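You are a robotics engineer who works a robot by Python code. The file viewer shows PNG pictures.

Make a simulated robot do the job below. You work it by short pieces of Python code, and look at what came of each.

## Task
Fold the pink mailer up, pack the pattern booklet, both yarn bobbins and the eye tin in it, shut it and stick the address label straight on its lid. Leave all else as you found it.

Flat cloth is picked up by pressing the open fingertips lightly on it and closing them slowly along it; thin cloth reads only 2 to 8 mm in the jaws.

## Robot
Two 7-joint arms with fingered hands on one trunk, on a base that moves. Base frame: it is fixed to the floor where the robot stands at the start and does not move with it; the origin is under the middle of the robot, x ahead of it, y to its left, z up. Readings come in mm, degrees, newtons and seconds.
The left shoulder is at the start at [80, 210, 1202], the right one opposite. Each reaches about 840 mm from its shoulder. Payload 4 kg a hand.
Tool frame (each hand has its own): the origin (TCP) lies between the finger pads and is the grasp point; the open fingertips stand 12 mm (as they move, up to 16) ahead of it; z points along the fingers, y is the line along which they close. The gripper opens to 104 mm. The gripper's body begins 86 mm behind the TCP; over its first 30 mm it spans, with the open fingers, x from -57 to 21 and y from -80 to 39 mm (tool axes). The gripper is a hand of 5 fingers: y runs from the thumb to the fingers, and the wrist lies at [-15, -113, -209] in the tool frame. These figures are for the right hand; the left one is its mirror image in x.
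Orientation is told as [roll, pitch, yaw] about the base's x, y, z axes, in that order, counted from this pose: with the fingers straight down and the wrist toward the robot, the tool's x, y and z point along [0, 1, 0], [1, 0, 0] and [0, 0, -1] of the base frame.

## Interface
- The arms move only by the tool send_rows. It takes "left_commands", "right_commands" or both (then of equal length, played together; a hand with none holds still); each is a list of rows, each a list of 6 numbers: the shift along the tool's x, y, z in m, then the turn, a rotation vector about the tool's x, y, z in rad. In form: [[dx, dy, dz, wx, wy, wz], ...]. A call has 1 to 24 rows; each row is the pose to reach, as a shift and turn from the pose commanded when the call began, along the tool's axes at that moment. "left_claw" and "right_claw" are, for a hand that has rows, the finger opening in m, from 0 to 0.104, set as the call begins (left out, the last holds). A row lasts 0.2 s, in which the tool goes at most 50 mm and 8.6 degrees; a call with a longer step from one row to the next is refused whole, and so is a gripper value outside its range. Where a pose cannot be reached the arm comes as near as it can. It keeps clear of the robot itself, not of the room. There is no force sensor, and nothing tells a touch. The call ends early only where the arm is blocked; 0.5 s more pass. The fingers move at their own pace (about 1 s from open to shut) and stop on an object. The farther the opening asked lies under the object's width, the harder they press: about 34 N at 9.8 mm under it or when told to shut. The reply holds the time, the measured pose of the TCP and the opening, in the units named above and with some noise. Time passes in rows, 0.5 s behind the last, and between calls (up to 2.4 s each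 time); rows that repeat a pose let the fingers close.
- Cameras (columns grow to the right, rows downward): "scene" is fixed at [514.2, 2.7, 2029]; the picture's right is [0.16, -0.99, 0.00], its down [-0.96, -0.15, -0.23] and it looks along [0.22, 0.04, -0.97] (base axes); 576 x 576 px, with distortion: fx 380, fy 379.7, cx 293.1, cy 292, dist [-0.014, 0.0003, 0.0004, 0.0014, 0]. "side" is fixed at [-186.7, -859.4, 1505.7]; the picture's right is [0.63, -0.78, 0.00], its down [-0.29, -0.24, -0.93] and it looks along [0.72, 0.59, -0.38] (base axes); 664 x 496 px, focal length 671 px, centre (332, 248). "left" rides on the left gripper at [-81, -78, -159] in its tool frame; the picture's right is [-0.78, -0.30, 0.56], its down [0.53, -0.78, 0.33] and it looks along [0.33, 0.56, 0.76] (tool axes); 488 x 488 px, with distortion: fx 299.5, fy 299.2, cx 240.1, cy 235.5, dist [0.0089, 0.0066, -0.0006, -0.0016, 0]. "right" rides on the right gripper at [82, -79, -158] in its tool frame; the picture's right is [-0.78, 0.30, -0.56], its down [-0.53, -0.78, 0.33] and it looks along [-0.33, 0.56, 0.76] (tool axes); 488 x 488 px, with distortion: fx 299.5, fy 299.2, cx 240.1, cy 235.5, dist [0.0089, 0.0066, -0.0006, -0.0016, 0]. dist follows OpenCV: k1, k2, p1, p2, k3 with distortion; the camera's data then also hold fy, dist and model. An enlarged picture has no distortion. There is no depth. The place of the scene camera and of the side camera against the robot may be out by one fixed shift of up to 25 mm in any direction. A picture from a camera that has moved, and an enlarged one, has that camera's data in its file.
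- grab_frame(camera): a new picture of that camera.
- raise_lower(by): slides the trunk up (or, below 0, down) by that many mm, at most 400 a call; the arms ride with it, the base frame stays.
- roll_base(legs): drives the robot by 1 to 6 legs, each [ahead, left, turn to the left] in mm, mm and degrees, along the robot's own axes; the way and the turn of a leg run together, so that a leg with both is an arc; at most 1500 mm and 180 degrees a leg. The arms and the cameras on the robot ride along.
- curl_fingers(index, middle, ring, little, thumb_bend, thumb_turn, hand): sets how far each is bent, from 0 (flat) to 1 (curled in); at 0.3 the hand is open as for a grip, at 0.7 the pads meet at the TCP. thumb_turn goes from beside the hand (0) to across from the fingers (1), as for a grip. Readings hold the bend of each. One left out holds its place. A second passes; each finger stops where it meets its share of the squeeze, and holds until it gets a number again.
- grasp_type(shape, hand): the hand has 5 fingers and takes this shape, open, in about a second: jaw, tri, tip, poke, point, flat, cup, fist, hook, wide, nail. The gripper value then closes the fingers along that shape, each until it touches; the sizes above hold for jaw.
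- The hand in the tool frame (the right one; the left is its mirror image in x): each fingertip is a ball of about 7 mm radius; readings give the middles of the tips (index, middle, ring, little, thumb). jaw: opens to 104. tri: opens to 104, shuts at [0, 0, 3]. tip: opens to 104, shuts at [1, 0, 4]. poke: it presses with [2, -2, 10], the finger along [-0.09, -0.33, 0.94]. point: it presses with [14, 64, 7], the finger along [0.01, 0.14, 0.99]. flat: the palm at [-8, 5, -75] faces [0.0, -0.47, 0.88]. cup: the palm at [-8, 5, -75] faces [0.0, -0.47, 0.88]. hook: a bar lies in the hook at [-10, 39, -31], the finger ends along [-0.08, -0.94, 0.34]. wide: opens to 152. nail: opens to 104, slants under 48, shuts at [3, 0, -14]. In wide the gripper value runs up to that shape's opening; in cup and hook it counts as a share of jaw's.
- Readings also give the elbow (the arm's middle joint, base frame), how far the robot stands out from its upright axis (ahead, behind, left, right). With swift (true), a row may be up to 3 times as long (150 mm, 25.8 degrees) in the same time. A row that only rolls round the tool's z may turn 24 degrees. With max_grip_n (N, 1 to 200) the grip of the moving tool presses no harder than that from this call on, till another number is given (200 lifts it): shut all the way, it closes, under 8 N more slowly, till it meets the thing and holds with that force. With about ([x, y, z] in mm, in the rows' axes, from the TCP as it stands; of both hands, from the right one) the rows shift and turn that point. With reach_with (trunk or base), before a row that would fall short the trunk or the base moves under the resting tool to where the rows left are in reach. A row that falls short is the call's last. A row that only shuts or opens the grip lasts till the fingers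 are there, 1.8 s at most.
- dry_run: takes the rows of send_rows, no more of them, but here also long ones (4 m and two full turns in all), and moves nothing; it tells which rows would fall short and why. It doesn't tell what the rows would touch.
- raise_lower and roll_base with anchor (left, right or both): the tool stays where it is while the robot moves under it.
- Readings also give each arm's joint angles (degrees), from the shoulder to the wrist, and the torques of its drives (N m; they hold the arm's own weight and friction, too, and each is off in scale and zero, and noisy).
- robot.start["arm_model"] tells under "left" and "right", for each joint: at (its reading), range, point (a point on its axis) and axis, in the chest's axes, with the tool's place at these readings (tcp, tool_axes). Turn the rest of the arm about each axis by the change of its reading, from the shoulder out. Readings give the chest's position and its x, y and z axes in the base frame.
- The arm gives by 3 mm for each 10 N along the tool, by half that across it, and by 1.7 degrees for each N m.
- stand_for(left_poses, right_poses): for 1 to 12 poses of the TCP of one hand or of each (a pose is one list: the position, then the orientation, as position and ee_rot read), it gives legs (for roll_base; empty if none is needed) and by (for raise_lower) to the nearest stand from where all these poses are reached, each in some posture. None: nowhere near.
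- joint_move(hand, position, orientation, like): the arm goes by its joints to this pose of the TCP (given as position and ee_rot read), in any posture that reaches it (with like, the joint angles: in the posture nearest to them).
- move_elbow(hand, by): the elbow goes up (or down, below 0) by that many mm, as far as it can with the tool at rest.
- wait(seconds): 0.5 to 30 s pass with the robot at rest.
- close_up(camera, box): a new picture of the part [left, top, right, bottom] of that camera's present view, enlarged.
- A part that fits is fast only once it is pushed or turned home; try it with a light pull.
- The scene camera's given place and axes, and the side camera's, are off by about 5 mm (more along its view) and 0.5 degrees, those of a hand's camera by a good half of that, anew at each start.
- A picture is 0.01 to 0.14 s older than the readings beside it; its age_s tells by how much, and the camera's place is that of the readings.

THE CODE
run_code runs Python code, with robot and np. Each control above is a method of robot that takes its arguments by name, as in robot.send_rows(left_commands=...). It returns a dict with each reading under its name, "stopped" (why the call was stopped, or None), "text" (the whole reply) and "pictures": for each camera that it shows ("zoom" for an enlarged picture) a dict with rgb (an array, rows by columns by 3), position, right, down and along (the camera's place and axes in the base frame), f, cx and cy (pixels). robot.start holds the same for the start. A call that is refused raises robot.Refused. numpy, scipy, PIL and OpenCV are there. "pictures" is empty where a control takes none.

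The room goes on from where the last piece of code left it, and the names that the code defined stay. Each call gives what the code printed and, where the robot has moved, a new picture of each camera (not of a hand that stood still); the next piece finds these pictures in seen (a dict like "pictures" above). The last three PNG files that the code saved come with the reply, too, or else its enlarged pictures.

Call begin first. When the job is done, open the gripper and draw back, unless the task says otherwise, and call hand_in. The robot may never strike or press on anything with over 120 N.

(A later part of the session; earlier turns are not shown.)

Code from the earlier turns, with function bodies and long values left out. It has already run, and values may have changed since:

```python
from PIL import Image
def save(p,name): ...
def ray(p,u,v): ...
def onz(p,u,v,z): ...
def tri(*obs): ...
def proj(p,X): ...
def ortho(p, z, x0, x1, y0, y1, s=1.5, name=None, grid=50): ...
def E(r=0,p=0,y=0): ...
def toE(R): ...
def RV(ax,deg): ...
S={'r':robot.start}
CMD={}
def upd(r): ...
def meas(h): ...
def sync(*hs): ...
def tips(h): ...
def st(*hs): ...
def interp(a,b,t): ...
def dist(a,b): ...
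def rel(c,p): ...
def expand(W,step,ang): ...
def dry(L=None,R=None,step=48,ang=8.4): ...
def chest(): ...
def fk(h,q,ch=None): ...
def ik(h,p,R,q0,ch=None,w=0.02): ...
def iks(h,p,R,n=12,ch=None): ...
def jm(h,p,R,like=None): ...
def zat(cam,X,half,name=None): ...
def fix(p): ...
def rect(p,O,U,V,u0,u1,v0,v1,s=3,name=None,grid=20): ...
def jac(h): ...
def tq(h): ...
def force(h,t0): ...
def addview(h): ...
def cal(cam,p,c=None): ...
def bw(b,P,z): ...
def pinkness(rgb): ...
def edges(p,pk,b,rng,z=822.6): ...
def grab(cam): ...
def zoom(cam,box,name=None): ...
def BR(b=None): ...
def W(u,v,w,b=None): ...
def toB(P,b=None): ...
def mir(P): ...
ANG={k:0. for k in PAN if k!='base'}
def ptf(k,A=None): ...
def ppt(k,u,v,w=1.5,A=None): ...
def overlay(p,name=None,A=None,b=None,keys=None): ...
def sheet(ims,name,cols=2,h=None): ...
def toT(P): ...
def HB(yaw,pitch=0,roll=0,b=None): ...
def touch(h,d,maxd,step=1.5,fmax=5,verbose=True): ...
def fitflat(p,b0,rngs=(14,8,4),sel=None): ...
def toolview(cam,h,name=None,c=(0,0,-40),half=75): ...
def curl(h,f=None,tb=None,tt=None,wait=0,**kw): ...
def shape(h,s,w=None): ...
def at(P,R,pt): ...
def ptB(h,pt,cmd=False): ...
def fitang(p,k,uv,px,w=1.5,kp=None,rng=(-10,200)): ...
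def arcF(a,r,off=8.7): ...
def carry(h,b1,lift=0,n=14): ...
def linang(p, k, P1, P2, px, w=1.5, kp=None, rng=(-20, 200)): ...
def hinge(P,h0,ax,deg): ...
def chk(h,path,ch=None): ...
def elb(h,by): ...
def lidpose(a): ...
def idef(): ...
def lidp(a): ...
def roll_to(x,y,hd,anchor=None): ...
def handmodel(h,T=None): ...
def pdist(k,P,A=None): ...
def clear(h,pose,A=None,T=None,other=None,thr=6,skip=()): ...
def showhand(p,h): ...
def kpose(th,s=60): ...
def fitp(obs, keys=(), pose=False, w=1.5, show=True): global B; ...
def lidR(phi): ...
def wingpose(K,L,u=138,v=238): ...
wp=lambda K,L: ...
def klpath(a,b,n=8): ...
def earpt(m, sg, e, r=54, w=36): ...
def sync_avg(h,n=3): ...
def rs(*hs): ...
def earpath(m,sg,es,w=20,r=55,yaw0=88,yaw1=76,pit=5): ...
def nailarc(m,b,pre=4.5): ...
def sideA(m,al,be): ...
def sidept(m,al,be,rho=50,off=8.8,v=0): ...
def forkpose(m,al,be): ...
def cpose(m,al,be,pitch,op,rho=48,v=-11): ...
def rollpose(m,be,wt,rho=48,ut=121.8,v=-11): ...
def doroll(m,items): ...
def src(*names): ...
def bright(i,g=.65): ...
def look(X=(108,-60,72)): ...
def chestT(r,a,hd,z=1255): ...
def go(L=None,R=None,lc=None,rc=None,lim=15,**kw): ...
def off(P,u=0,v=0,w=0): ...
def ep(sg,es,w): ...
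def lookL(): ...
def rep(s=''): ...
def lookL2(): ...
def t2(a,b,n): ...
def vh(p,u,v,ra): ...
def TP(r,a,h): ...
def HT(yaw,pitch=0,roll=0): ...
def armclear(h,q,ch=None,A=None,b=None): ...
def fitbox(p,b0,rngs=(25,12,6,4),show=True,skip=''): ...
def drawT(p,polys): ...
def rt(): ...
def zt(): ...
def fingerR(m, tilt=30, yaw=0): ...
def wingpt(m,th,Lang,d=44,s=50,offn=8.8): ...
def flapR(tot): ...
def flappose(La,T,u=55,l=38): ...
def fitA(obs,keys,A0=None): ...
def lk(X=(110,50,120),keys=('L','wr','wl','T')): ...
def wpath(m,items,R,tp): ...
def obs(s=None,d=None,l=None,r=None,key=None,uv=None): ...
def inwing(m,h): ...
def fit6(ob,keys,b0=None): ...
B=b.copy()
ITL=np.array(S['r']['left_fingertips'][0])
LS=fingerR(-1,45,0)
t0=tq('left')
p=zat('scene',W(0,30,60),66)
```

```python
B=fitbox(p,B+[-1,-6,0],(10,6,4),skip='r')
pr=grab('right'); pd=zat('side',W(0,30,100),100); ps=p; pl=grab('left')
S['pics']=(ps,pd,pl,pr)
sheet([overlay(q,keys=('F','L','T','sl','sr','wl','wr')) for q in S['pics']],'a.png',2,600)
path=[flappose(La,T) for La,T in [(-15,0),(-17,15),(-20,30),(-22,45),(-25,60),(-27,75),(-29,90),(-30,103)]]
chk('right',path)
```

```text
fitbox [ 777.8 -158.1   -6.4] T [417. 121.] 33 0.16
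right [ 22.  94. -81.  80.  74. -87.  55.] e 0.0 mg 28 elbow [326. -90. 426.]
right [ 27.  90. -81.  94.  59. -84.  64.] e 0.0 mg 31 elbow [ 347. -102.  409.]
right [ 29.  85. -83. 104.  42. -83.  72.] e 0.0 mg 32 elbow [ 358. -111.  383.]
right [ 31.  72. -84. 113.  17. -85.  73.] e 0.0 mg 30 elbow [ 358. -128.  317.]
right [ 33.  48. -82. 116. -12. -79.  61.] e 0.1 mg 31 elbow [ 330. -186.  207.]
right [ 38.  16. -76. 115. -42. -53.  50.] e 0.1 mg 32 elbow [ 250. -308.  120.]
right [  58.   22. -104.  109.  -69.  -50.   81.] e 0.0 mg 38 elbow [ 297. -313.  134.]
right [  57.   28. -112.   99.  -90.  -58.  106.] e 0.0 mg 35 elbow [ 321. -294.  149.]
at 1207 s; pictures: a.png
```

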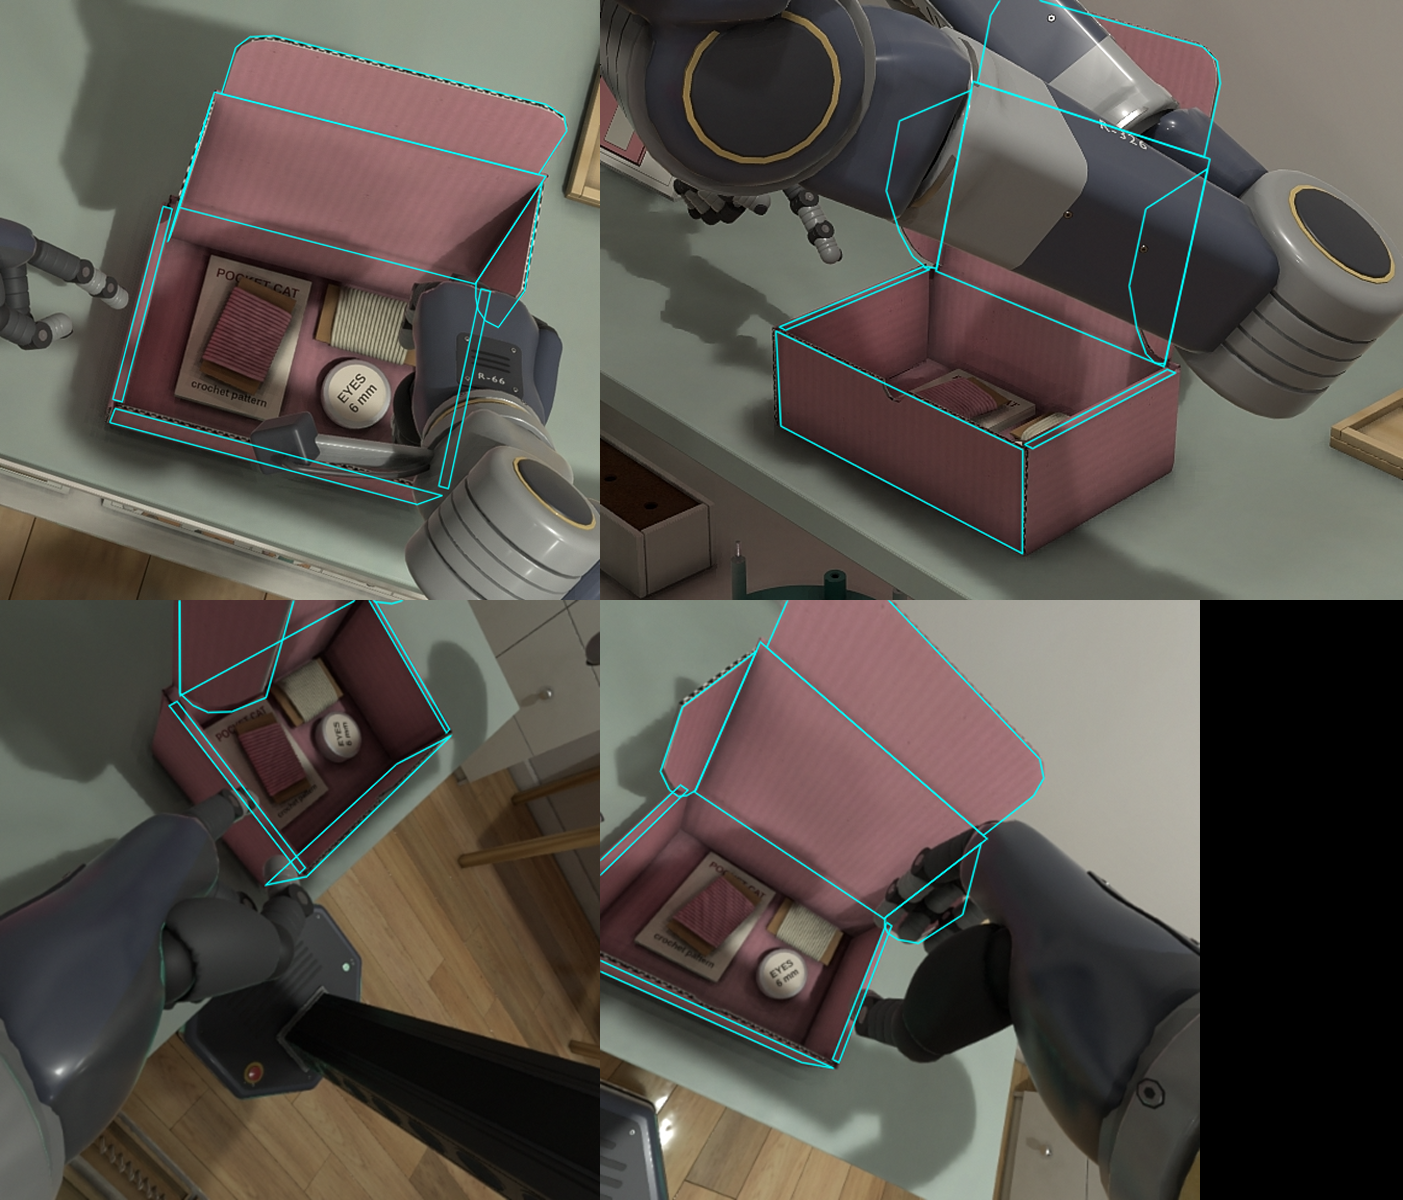

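```python
def flappose(La,T,u=45,l=40,tw=10):
    return (W(*ppt('T',u,286.5+l,1.5,{**ANG,'L':La,'T':T})),flapR(ANG['K']+La+T)@RV([0,0,1],-tw))
print(toE(flappose(-0.5,0)[1]))
go(L=[at(W(-111,-10,95),LS,ITL),at(W(-111,-10,87),LS,ITL)],step=8,quiet=True)
t0=tq('left')
go(L=at(W(-111,-10,78.5),LS,ITL),step=3,quiet=True); print(force('left',t0),toB(tips('left'))[0].round(1))
P0=flappose(-15,0); Pa=(P0[0]-P0[1][:,2]*62,P0[1])
go(R=[(W(45,0,320),HB(5,5)),Pa],rc=40,step=25)
print(toB(tips('right')).round(), ppt('T',45,354.5).round())
lk((40,120,260),('L','T'))
```

```text
[0.  0.  3.6]
[ 0.9 -0.5  8.6] [-108.5   -7.9   86.1]
right pos [ 904.7 -217.2 1128.6] rot [ 2.5 14.4  3.8] err [ 1.2 -0.1  1.4] aerr [-0.1  0.1 -0.1] w 40.1 q [ 18.  92. -66.  72.  71. -94.  39.]
[[ 34. 156. 298.]
 [ 51. 159. 298.]
 [ 67. 163. 301.]
 [ 82. 172. 311.]
 [ 49. 105. 313.]] [ 45. 123. 274.]
at 1212 s; pictures: scene, right, left, side, a.png
```

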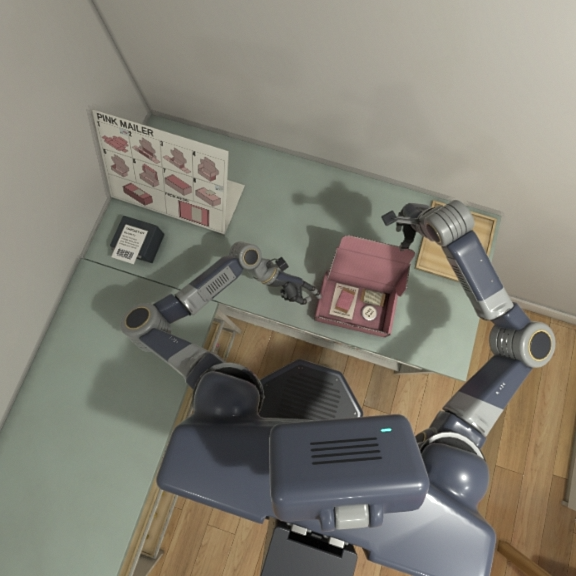

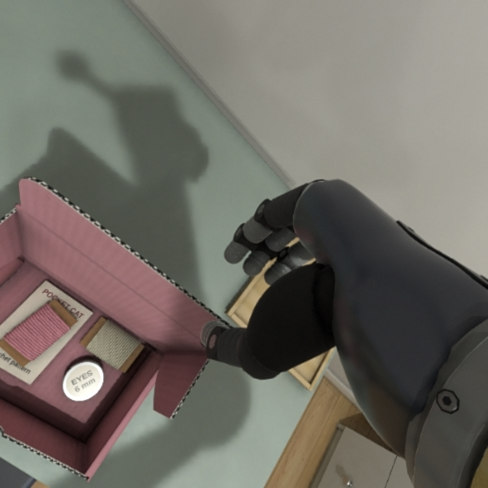

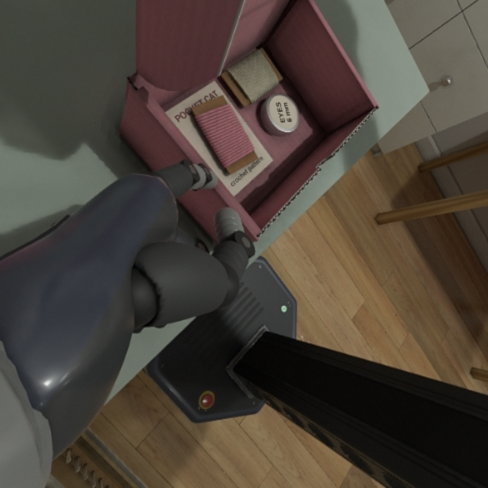

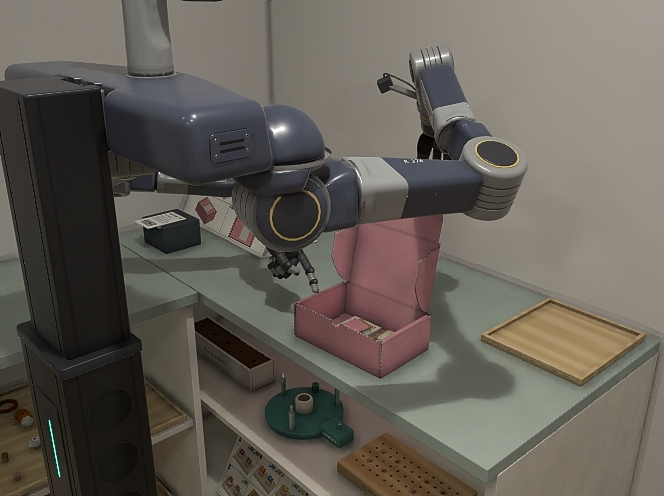

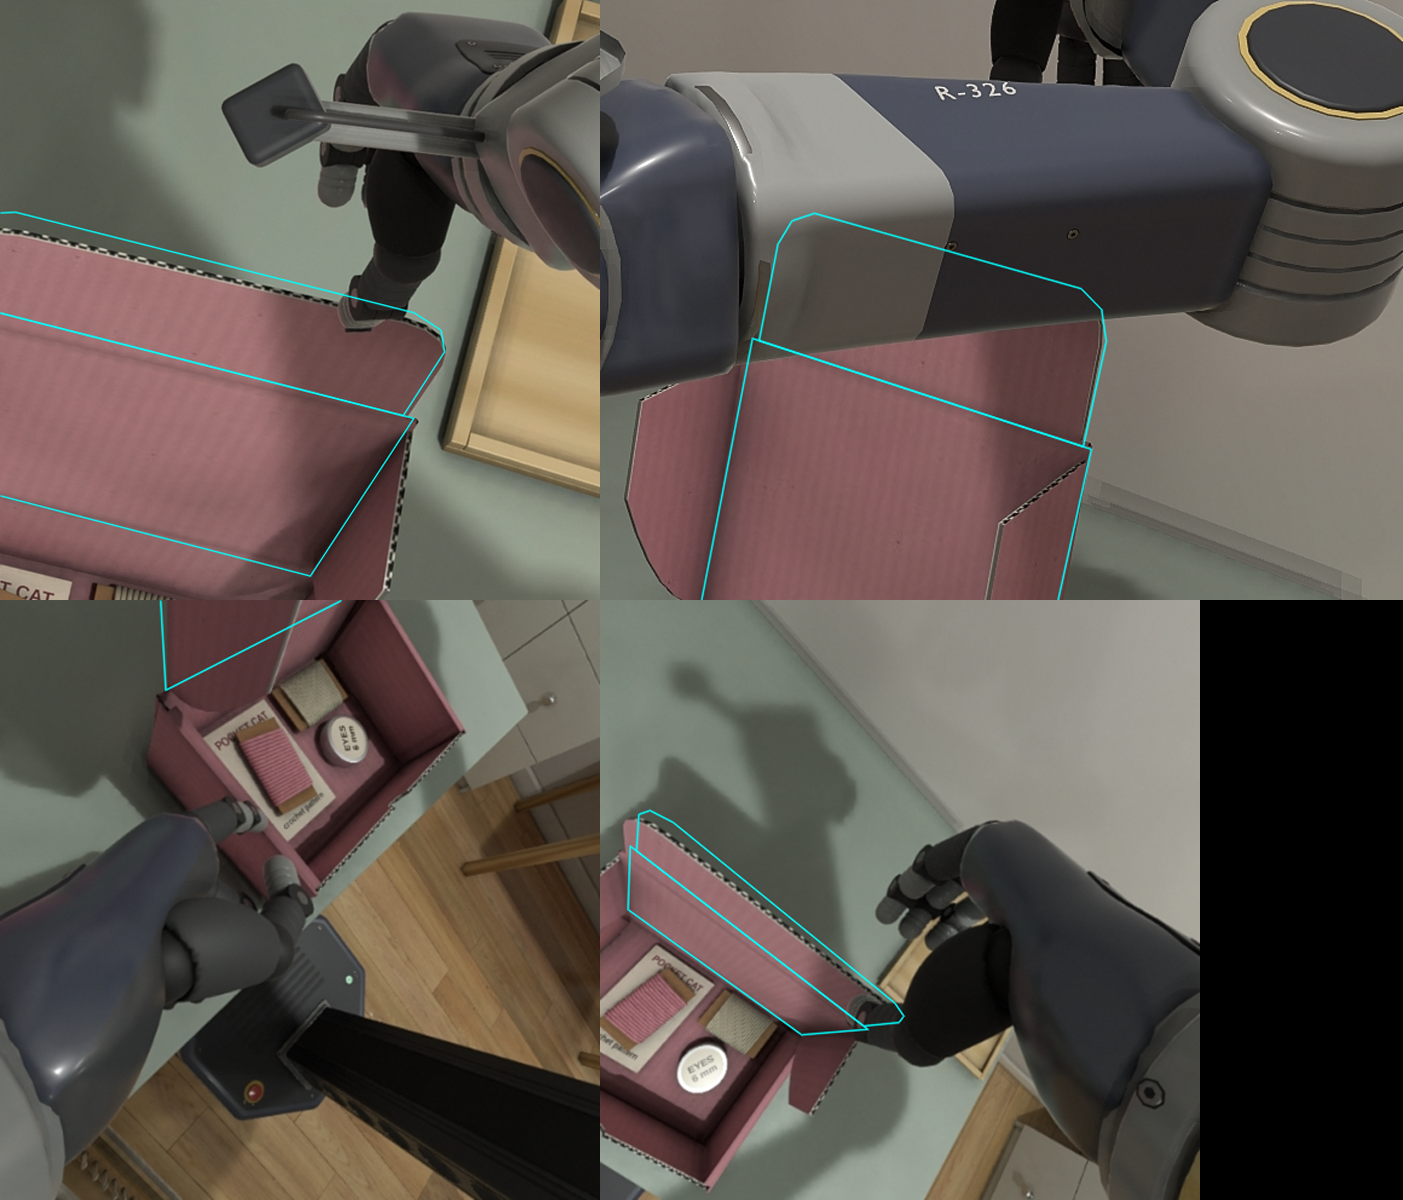

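```python
p=zat('scene',W(0,30,60),66); B=fitbox(p,B,(8,6,4))
pd=zat('side',W(0,0,60),80); pd2=zat('side',W(-110,-10,80),30); ps2=zat('scene',W(-110,-10,80),22)
sheet([overlay(q,keys=('F','L','T','sl','sr','wl','wr','or')) for q in (p,pd,pd2,ps2)],'a.png',2,600)
print(toB(tips('left'))[0].round(1),force('left',t0)); st()
```

```text
fitbox [ 773.9 -161.    -4.9] T [420. 117.] 47 0.12
[-115.7  -11.5   83.2] [0.5 0.5 7.6]
left pos [711.6   7.9 934.9] rot [-57.3  31.9 -45.6] err [ 0.  -2.2  3.2] aerr [-0.7 -0.8  0.3] w 41.4 q [  69.   66. -101.   94.  112.  -73.   15.]
right pos [ 904.7 -217.2 1128.6] rot [ 2.5 14.4  3.8] err [ 1.2 -0.1  1.4] aerr [-0.1  0.1 -0.1] w 40.1 q [ 18.  92. -66.  72.  71. -94.  39.]
at 1212 s; pictures: a.png
```

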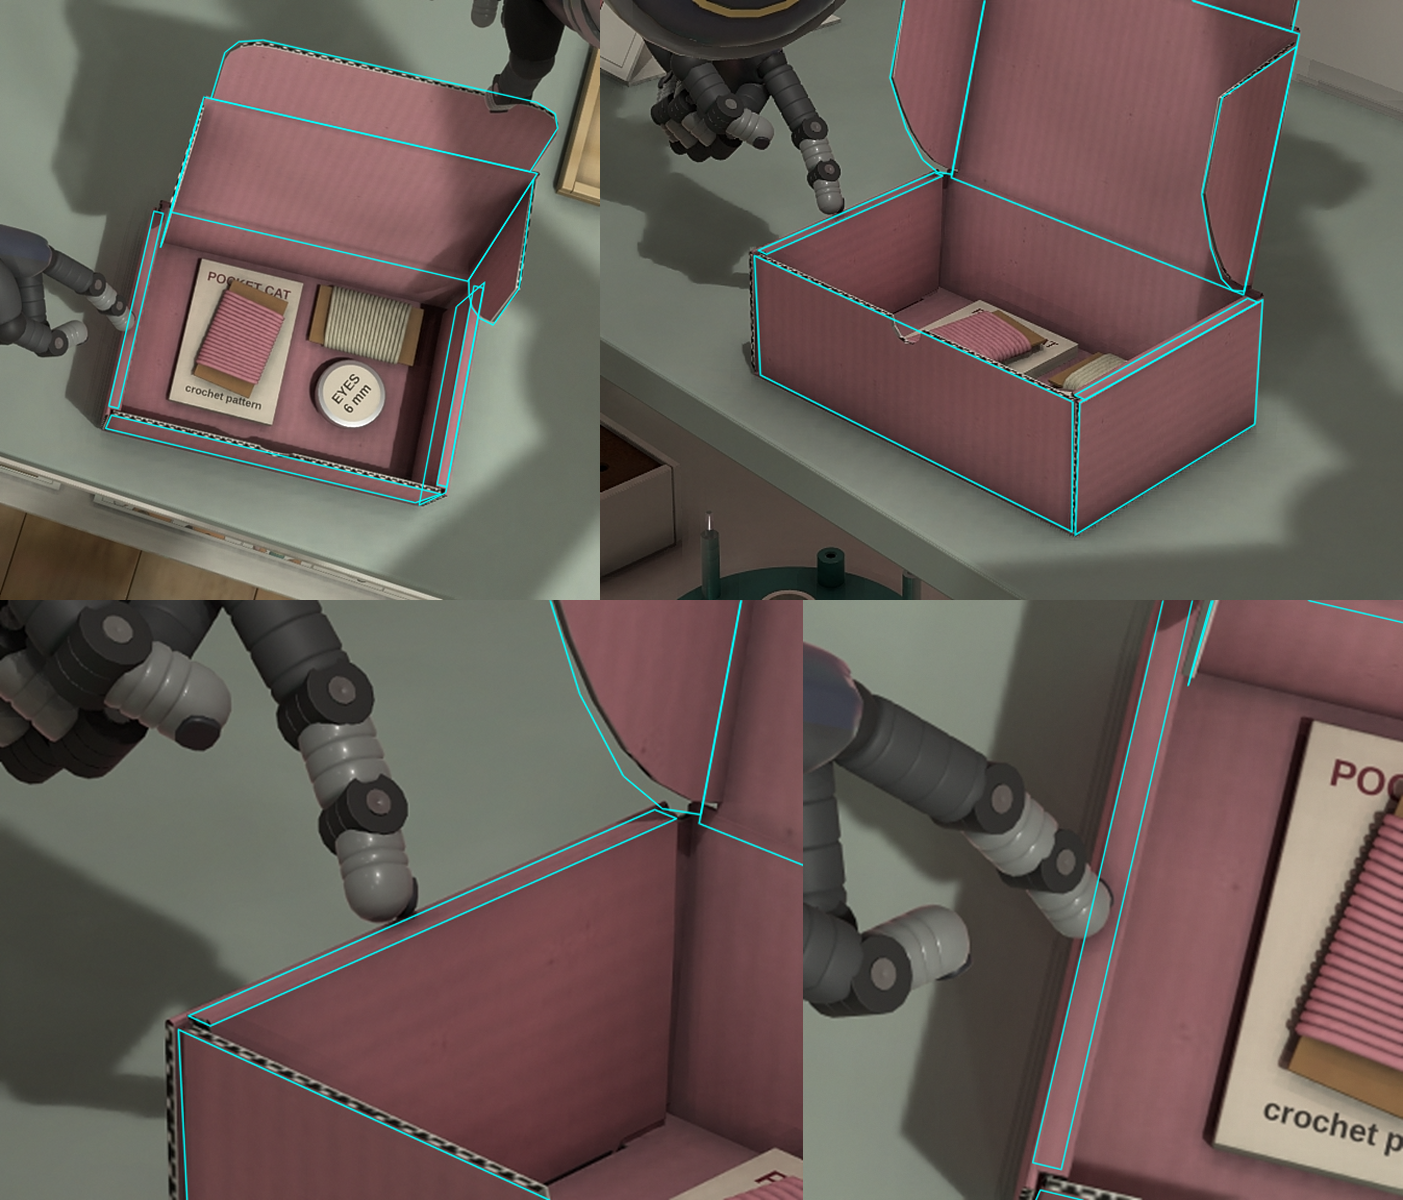

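```python
go(L=[off(CMD['left'],w=18),off(CMD['left'],u=-90,w=45)],step=15)
def sideR(m,t):
    t=np.radians(t); z=np.array([-m*np.cos(t),0,-np.sin(t)]); y=np.array([0,1.,0]); return BR()@np.c_[np.cross(y,z),y,z]
for t in (20,30,40,50):
    chk('left',[(W(-88,0,50),sideR(-1,t)),(W(-200,0,100),sideR(-1,t))])
go(L=(W(-215,0,130),sideR(-1,35)),step=20)
shape('left','wide',152)
print(S['r']['left_bend'])
curl('left',0,0,1,wait=.5)
```

```text
left pos [718.7 100.7 976.5] rot [-57.6  33.1 -45.9] err [-0.6  1.  -0.2] aerr [0.  0.2 0.1] w 47.8 q [ 78.  72. -96.  89. 119. -87.   8.]
left [  97.   39. -128.   94.  129.  -20.  -27.] e 0.1 mg 10 elbow [-445. -356.  193.]
left [ 104.   51. -119.   96.  134.  -37.  -22.] e 0.0 mg 3 elbow [-481. -392.  238.]
left [  85.   50. -130.  101.   99.   -5.   10.] e 0.0 mg 17 elbow [-486. -308.  236.]
left [ 101.   59. -120.  103.  124.  -27.  -12.] e 0.0 mg 6 elbow [-506. -379.  271.]
left [  80.   53. -128.  106.   22.  -14.   85.] e 0.0 mg 19 elbow [-492. -286.  249.]
left [  94.   69. -123.  109.  107.  -16.    7.] e 0.0 mg 13 elbow [-532. -346.  322.]
left [  75.   53. -124.  111.   17.  -29.   86.] e 0.0 mg 23 elbow [-487. -269.  247.]
left [  86.   78. -124.  115.   58.  -13.   59.] e 0.0 mg 21 elbow [-544. -309.  366.]
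left pos [793.8  54.7 950.5] rot [-55.2   0.   -4.8] err [1.4 1.5 0.8] aerr [-0.2  0.   0.1] w 47.8 q [ 107.   52. -109.  109.   98.  -41.    8.]
left wide [[-6.5, 81.6, -13.6], [11.6, 83.7, -12.8], [27.2, 83.6, -17.5], [44.8, 77.1, -38.2], [-0.7, -82.9, -14.8]]
[0.14, 0.16, 0.13, 0.0, 0.0, 1.0]
left [0.0, 0.01, 0.0, 0.0, 0.03, 0.96] [[-11.3, 96.9, -25.8], [10.9, 105.5, -19.1], [32.0, 97.6, -24.0], [52.9, 75.9, -36.2], [-2.0, -79.1, -8.3]]
at 1221 s; pictures: scene, left, side
```

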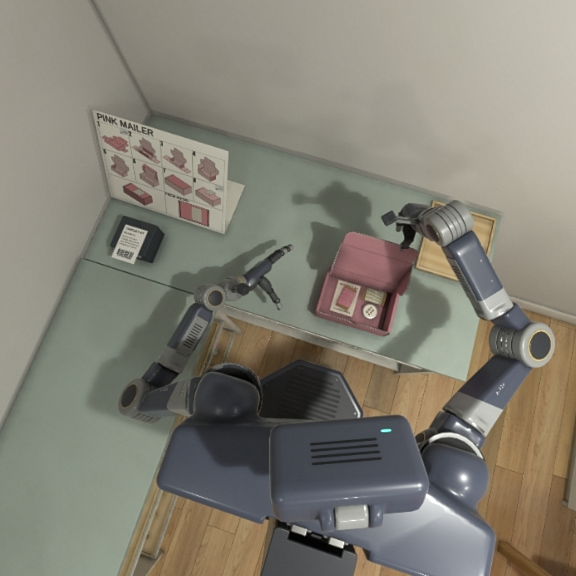

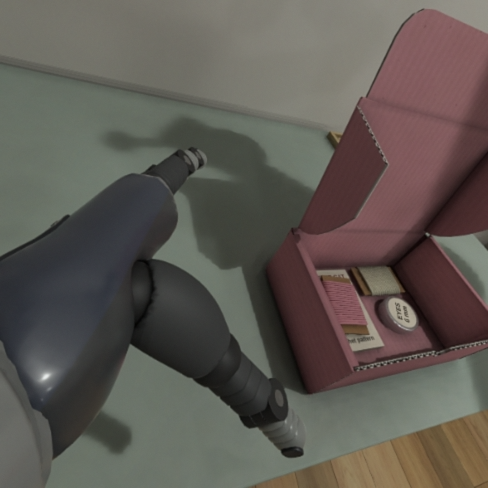

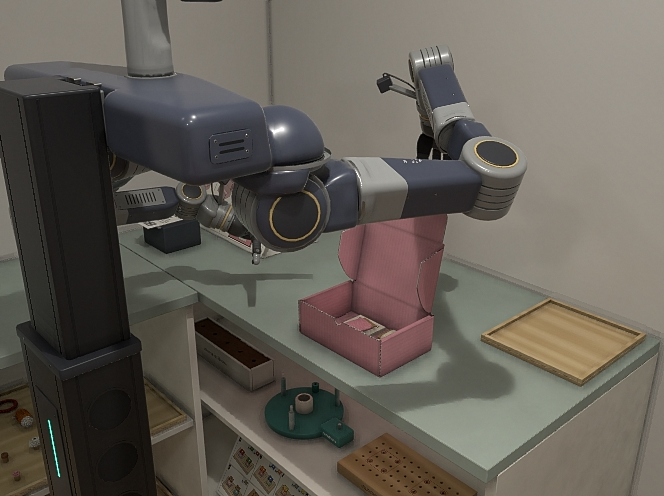

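```python
shape('left','jaw',60)
p=zat('scene',W(0,30,60),66); B=fitbox(p,B,(8,6,4))
P0=flappose(-15,0); Pa=(P0[0]-P0[1][:,2]*45,P0[1])
go(R=Pa,step=15); rs('right')
go(R=P0,step=10)
lk((40,120,240),('L','T'))
```

```text
left jaw [[-6.1, 37.2, 3.9], [11.3, 36.6, 3.9], [28.4, 38.1, 0.0], [43.4, 39.4, -12.0], [-0.1, -37.2, 2.8]]
fitbox [ 782.6 -163.2   -8.3] T [421. 126.] 48 0.08
right pos [ 903.9 -225.4 1111.1] rot [ 2.4 14.5  2.2] err [1.8 0.4 0.3] aerr [-0.2  0.2  0.2] w 40.1 q [ 20.  90. -67.  74.  70. -93.  40.]
right pos [ 903.6 -224.9 1111.2] rot [ 2.4 14.6  2.1] err [1.5 0.9 0.4] aerr [-0.2  0.3  0.1] w 40.1 q [ 20.  90. -67.  74.  70. -94.  40.]
right pos [ 890.5 -224.7 1067.1] rot [ 2.4 14.6  2.1] err [-0.4 -0.5 -0.1] aerr [-0.2  0.3  0.1] w 40.1 q [ 22.  84. -70.  80.  66. -91.  43.]
at 1226 s; pictures: scene, right, left, side, a.png
```

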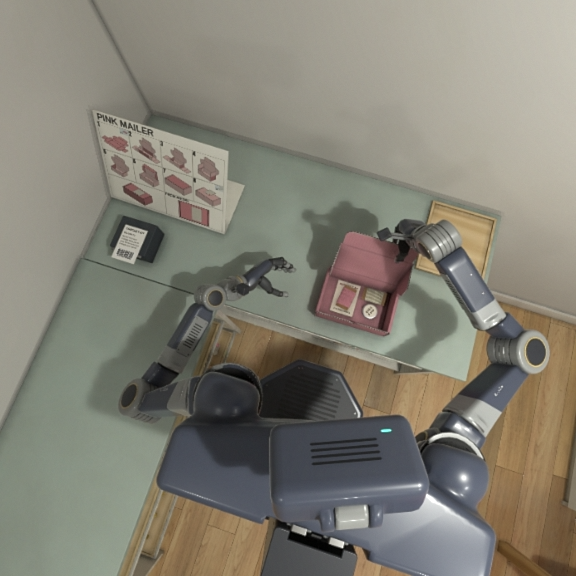

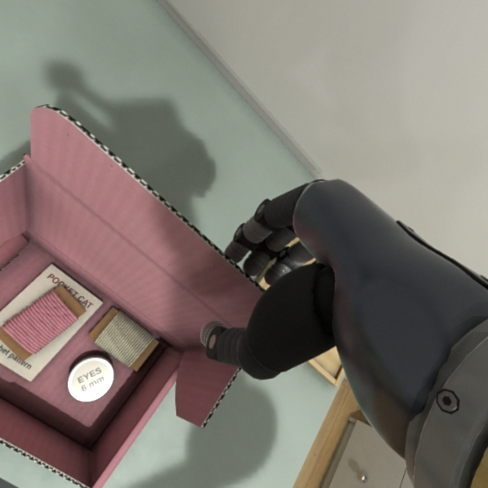

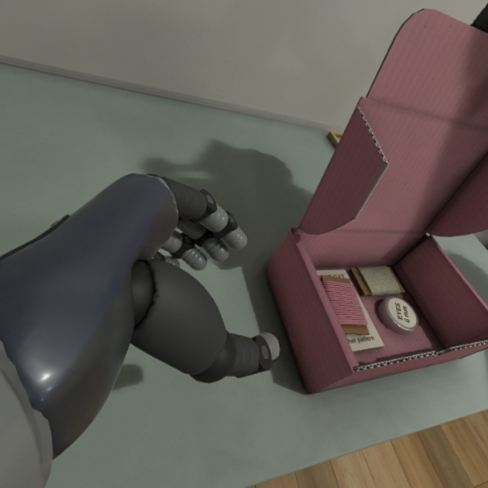

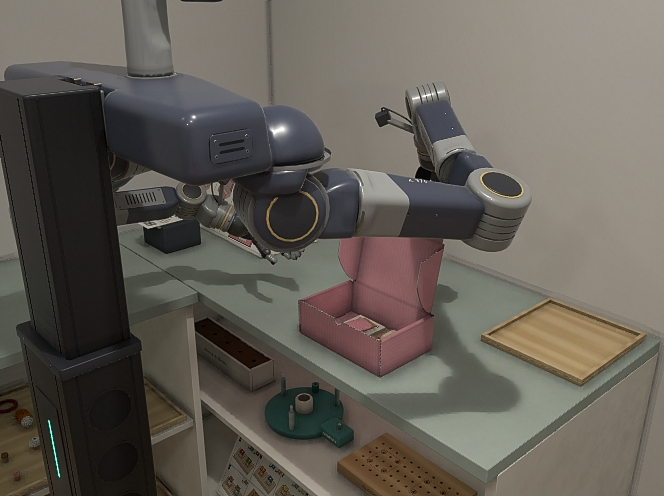

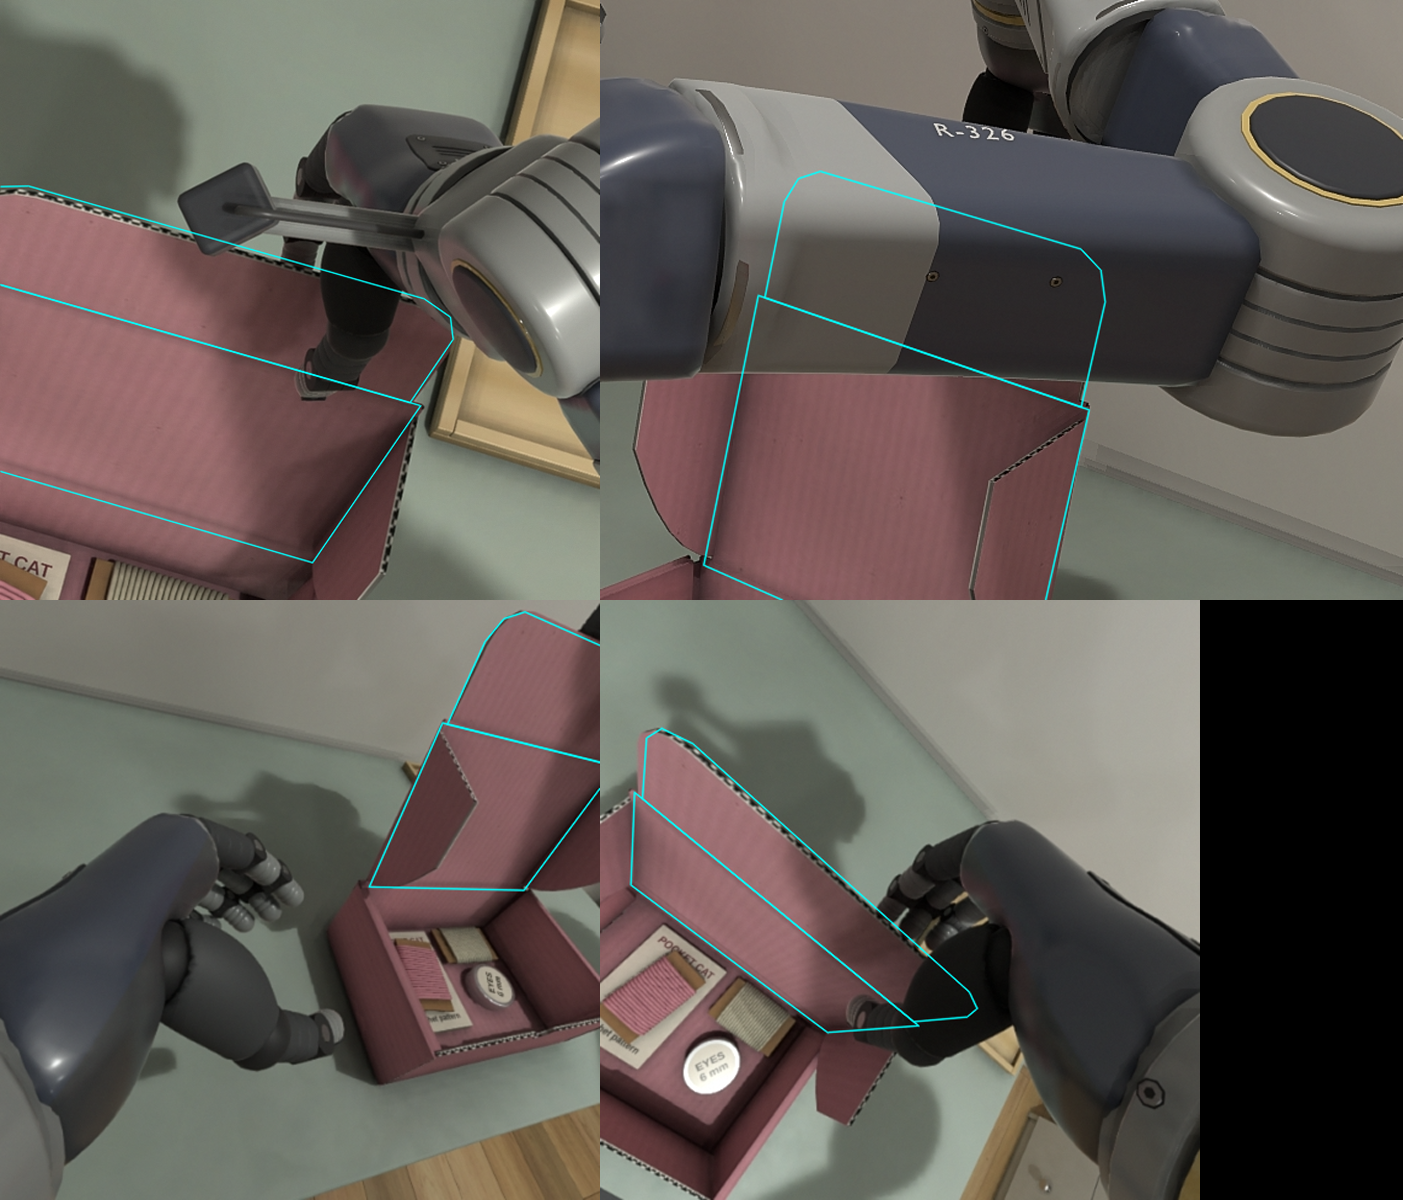

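```python
go(rc=0,hold=5,max_grip_n=20); print(S['r']['right_fingertips'])
p=zat('scene',W(0,30,60),66); b=fitbox(p,B,(10,6,4),skip='r')
go(R=[flappose(La,T) for La,T in [(-16,8),(-17,15),(-18.5,23),(-20,30),(-21,38),(-22,45)]],step=10,ang=5)
ANG['L']=-22; ANG['T']=45
lk((0,110,190),('L','T','F','sl'))
```

```text
right pos [ 890.4 -224.8 1067. ] rot [ 2.5 14.5  2.2] err [-0.5 -0.6 -0.2] aerr [-0.1  0.2  0.2] w 0.1 q [ 22.  84. -70.  80.  66. -91.  43.]
[[4.1, 6.1, 2.6], [-11.3, 3.1, 3.4], [-26.9, 0.1, 0.6], [-42.9, 1.9, -11.6], [0.5, -7.1, 1.8]]
fitbox [ 786.1 -157.3  -12. ] T [415. 129.] 36 0.06
right pos [ 881.6 -222.4 1066. ] rot [ -4.5 -23.2   2.8] err [0.1 0.4 6.1] aerr [-0.2 -0.1  0.2] w 0.1 q [ 34.  76. -85. 113.  22. -78.  66.]
at 1232 s; pictures: scene, right, side, a.png
```

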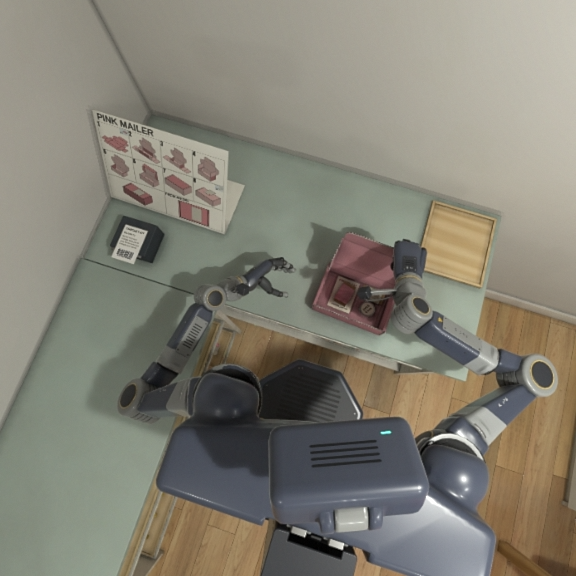

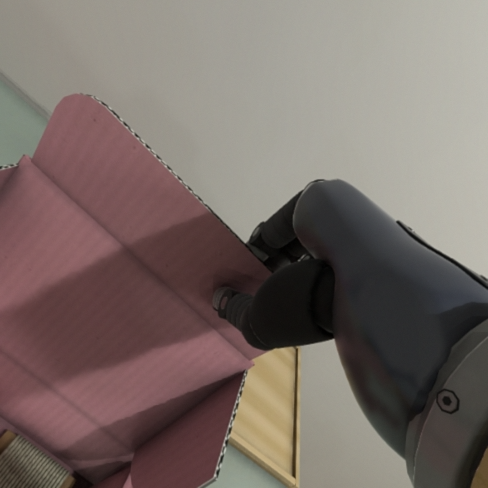

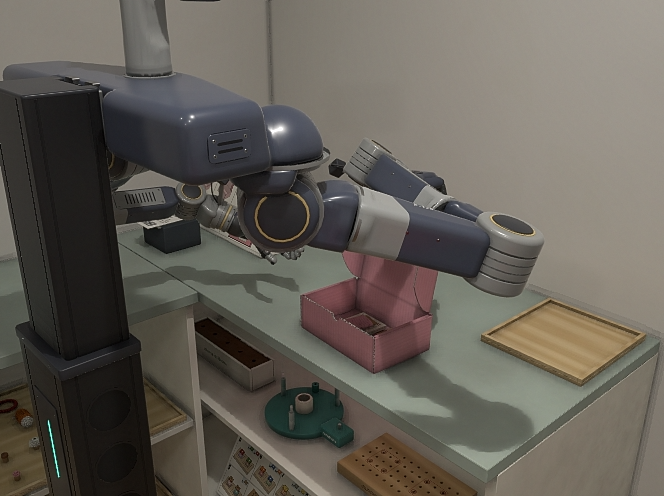

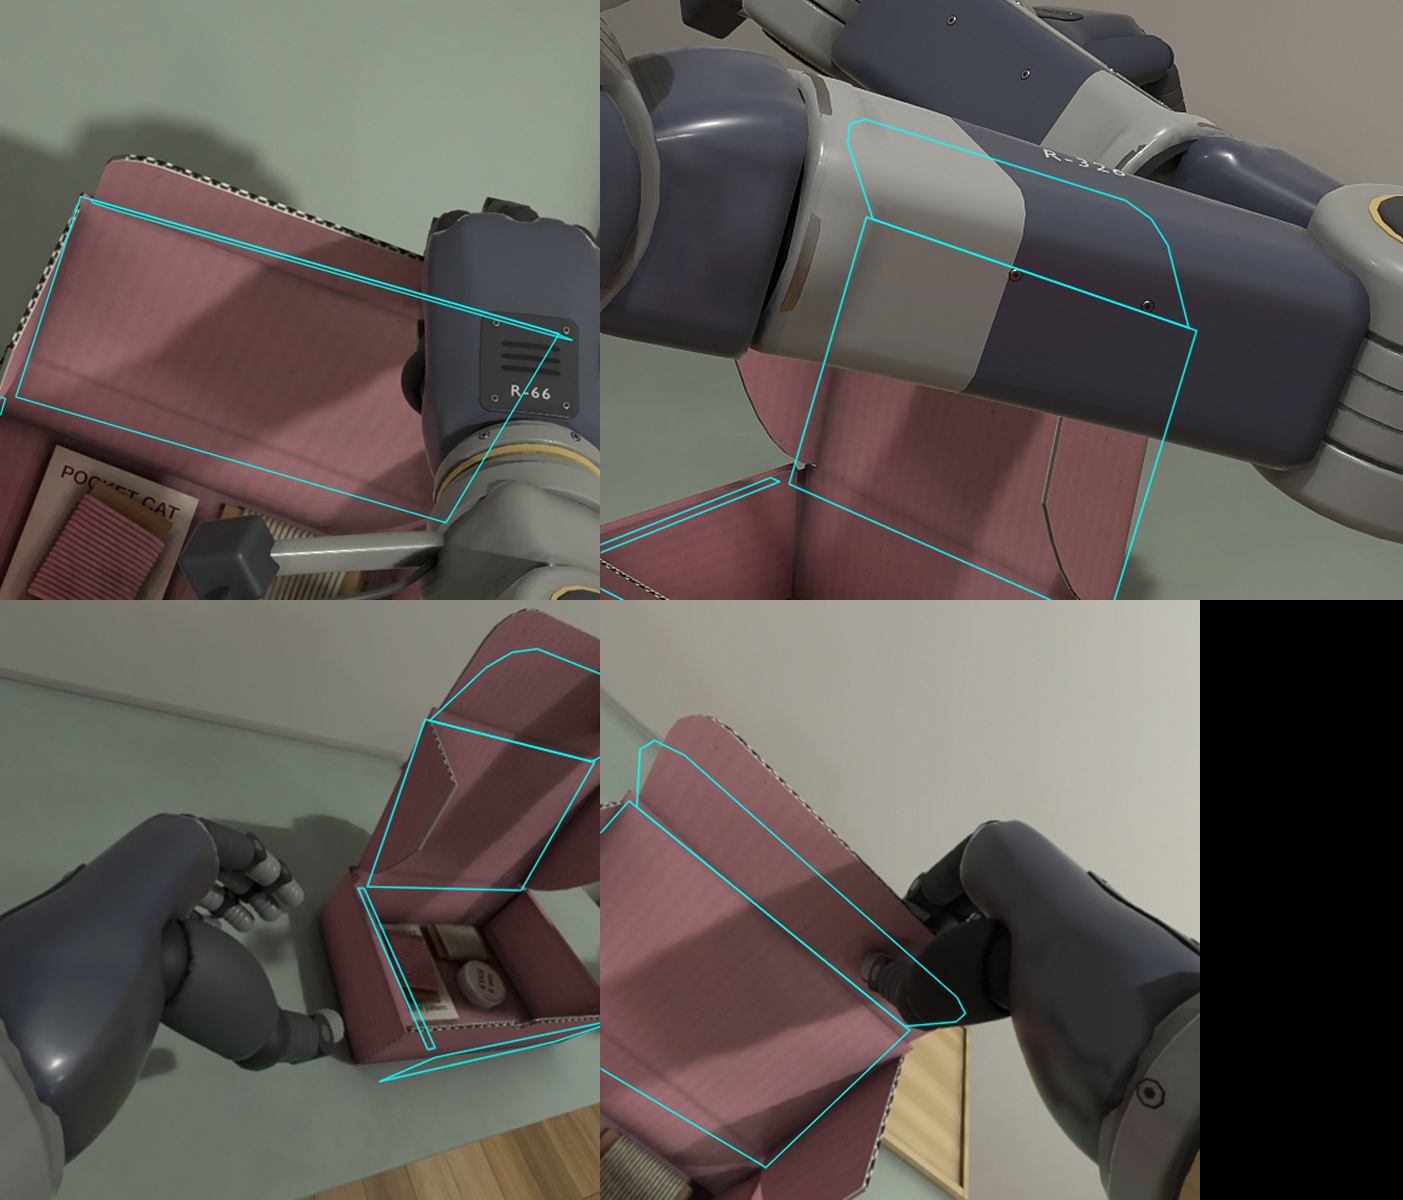

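```python
p=zat('scene',W(0,30,60),66); B=fitbox(p,B,(14,8,4),skip='r')
print(toB(CMD['right'][0]).round(1), (BR().T@CMD['right'][1]).round(2))
uu=toB(CMD['right'][0])[0]
def fp(La,T): return flappose(La,T,u=uu,l=39,tw=14)
print([toB(fp(La,45)[0]).round(1) for La in (-22,-19)], dist(fp(-19,45),CMD['right']))
go(R=[fp(La,T) for La,T in [(-20,48),(-21,55),(-22,62),(-23,70)]],step=6,ang=4)
ANG['L']=-23; ANG['T']=70
lk((0,110,190),('L','T','F','sl'))
```

```text
fitbox [ 791.8 -155.6  -12.8] T [412. 134.] 36 0.05
[ 45.7 102.3 240.2] [[-1.  -0.2 -0. ]
 [-0.2  0.9  0.4]
 [-0.1  0.4 -0.9]]
[array([ 45.2, 106.8, 239.3]), array([ 45.2,  98.1, 241. ])] (np.float64(4.23741874775243), np.float64(3.5442785489280326))
right pos [ 874.6 -221.3 1054.7] rot [-15.  -46.3   8. ] err [-0.8 -0.3  5.9] aerr [-0.1 -0.6  0.4] w 0.1 q [  36.   66. -107.  116.  -23.  -80.   82.]
at 1234 s; pictures: scene, right, side, a.png
```

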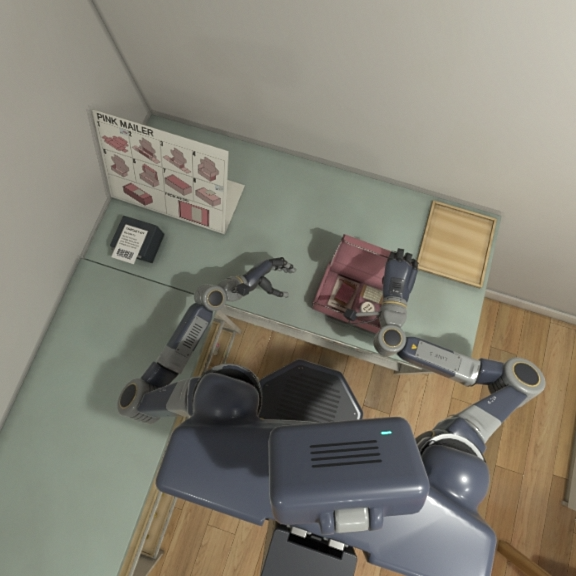

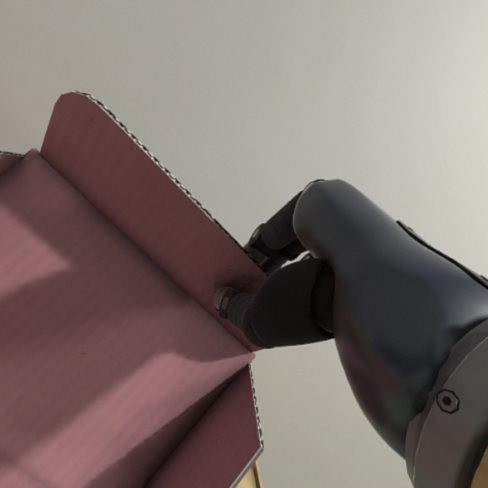

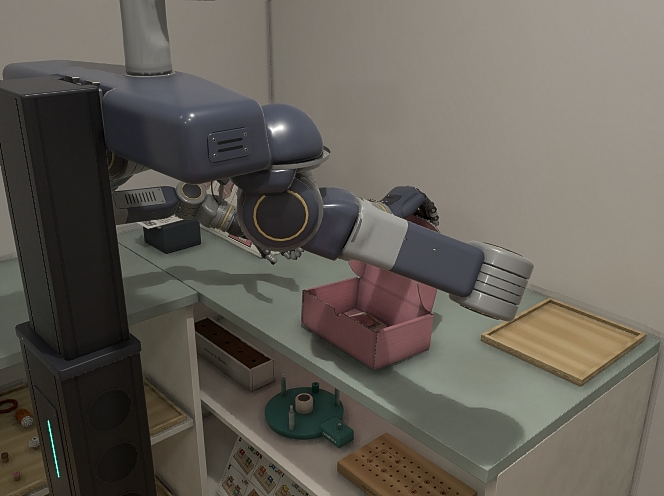

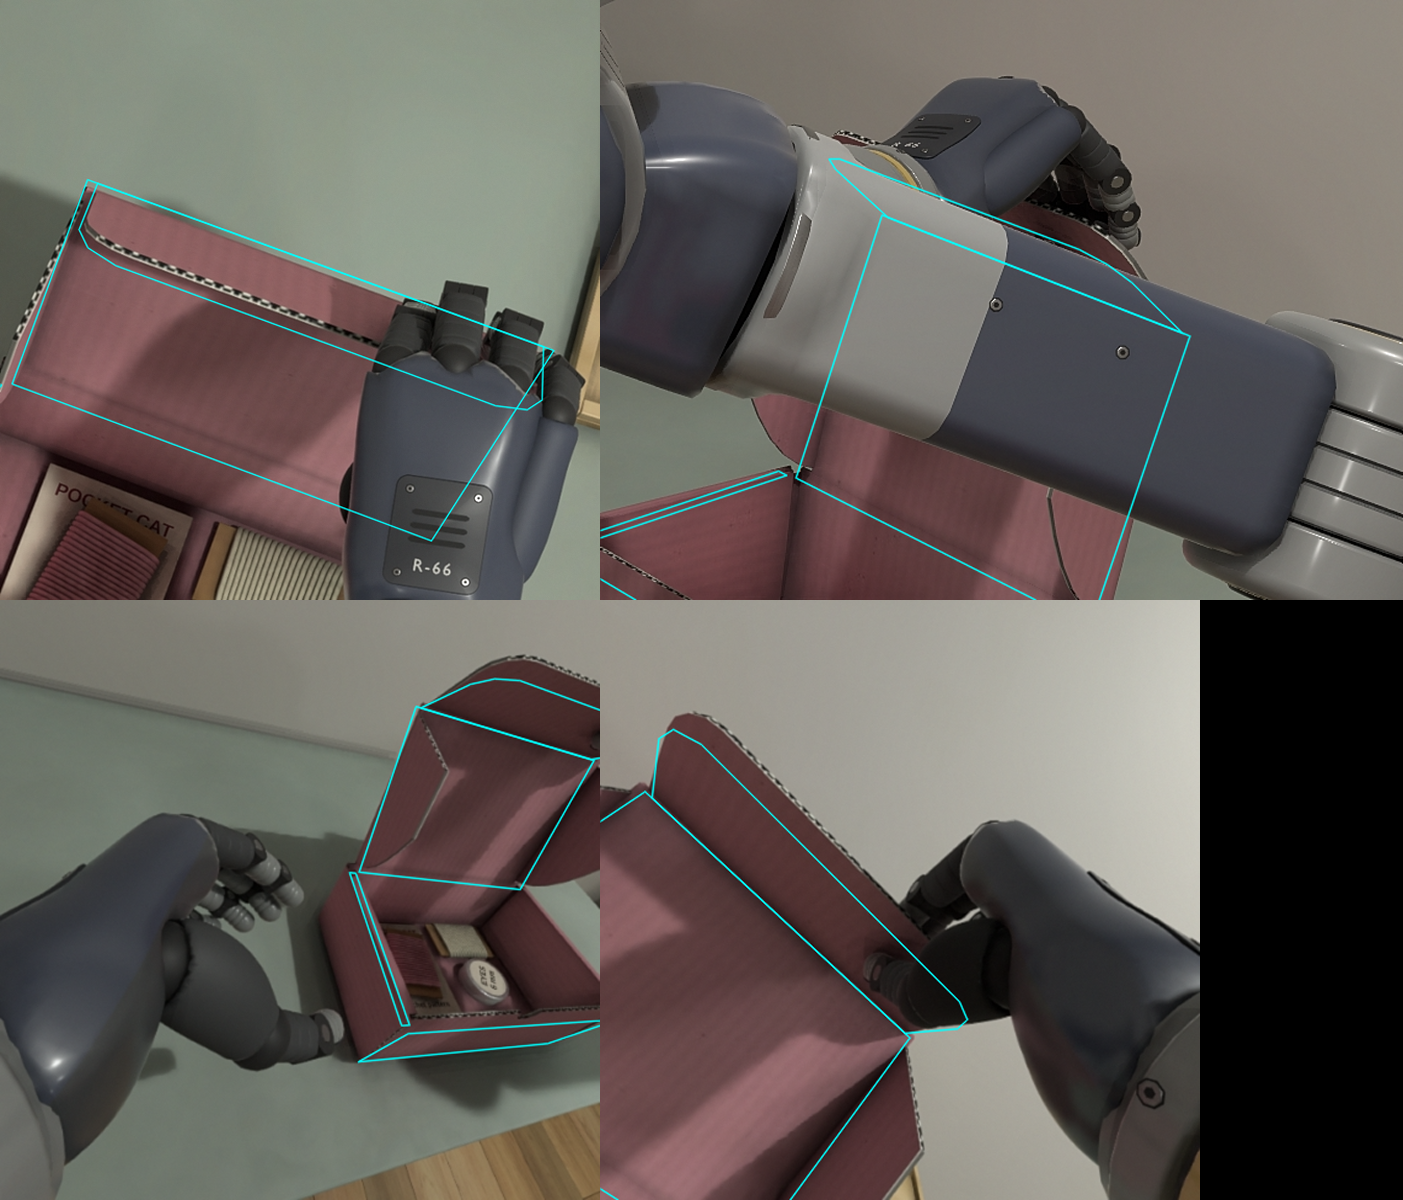

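```python
t0=tq('right')
go(R=off(CMD['right'],w=4),step=2); print(force('right',t0),S['r']['right_fingertips'])
p=zat('scene',W(0,30,60),66); B=fitbox(p,B,(8,4),skip='r')
ANG['T']=52
lk((-20,60,150),('L','T','F','sl'))
```

```text
right pos [ 875.4 -222.6 1058.4] rot [-14.7 -46.2   7.5] err [-0.  -1.6  5.6] aerr [ 0.1 -0.5  0.1] w 0.1 q [  36.   67. -106.  117.  -22.  -80.   82.]
[-1.2 -2.8 -3.6] [[9.9, 6.8, 4.0], [-10.6, 2.6, 3.3], [-28.3, 0.1, 0.1], [-42.5, 1.1, -11.5], [2.3, -5.9, 4.1]]
fitbox [ 793.2 -155.4  -12.8] T [412. 136.] 34 0.13
at 1235 s; pictures: scene, side, a.png
```

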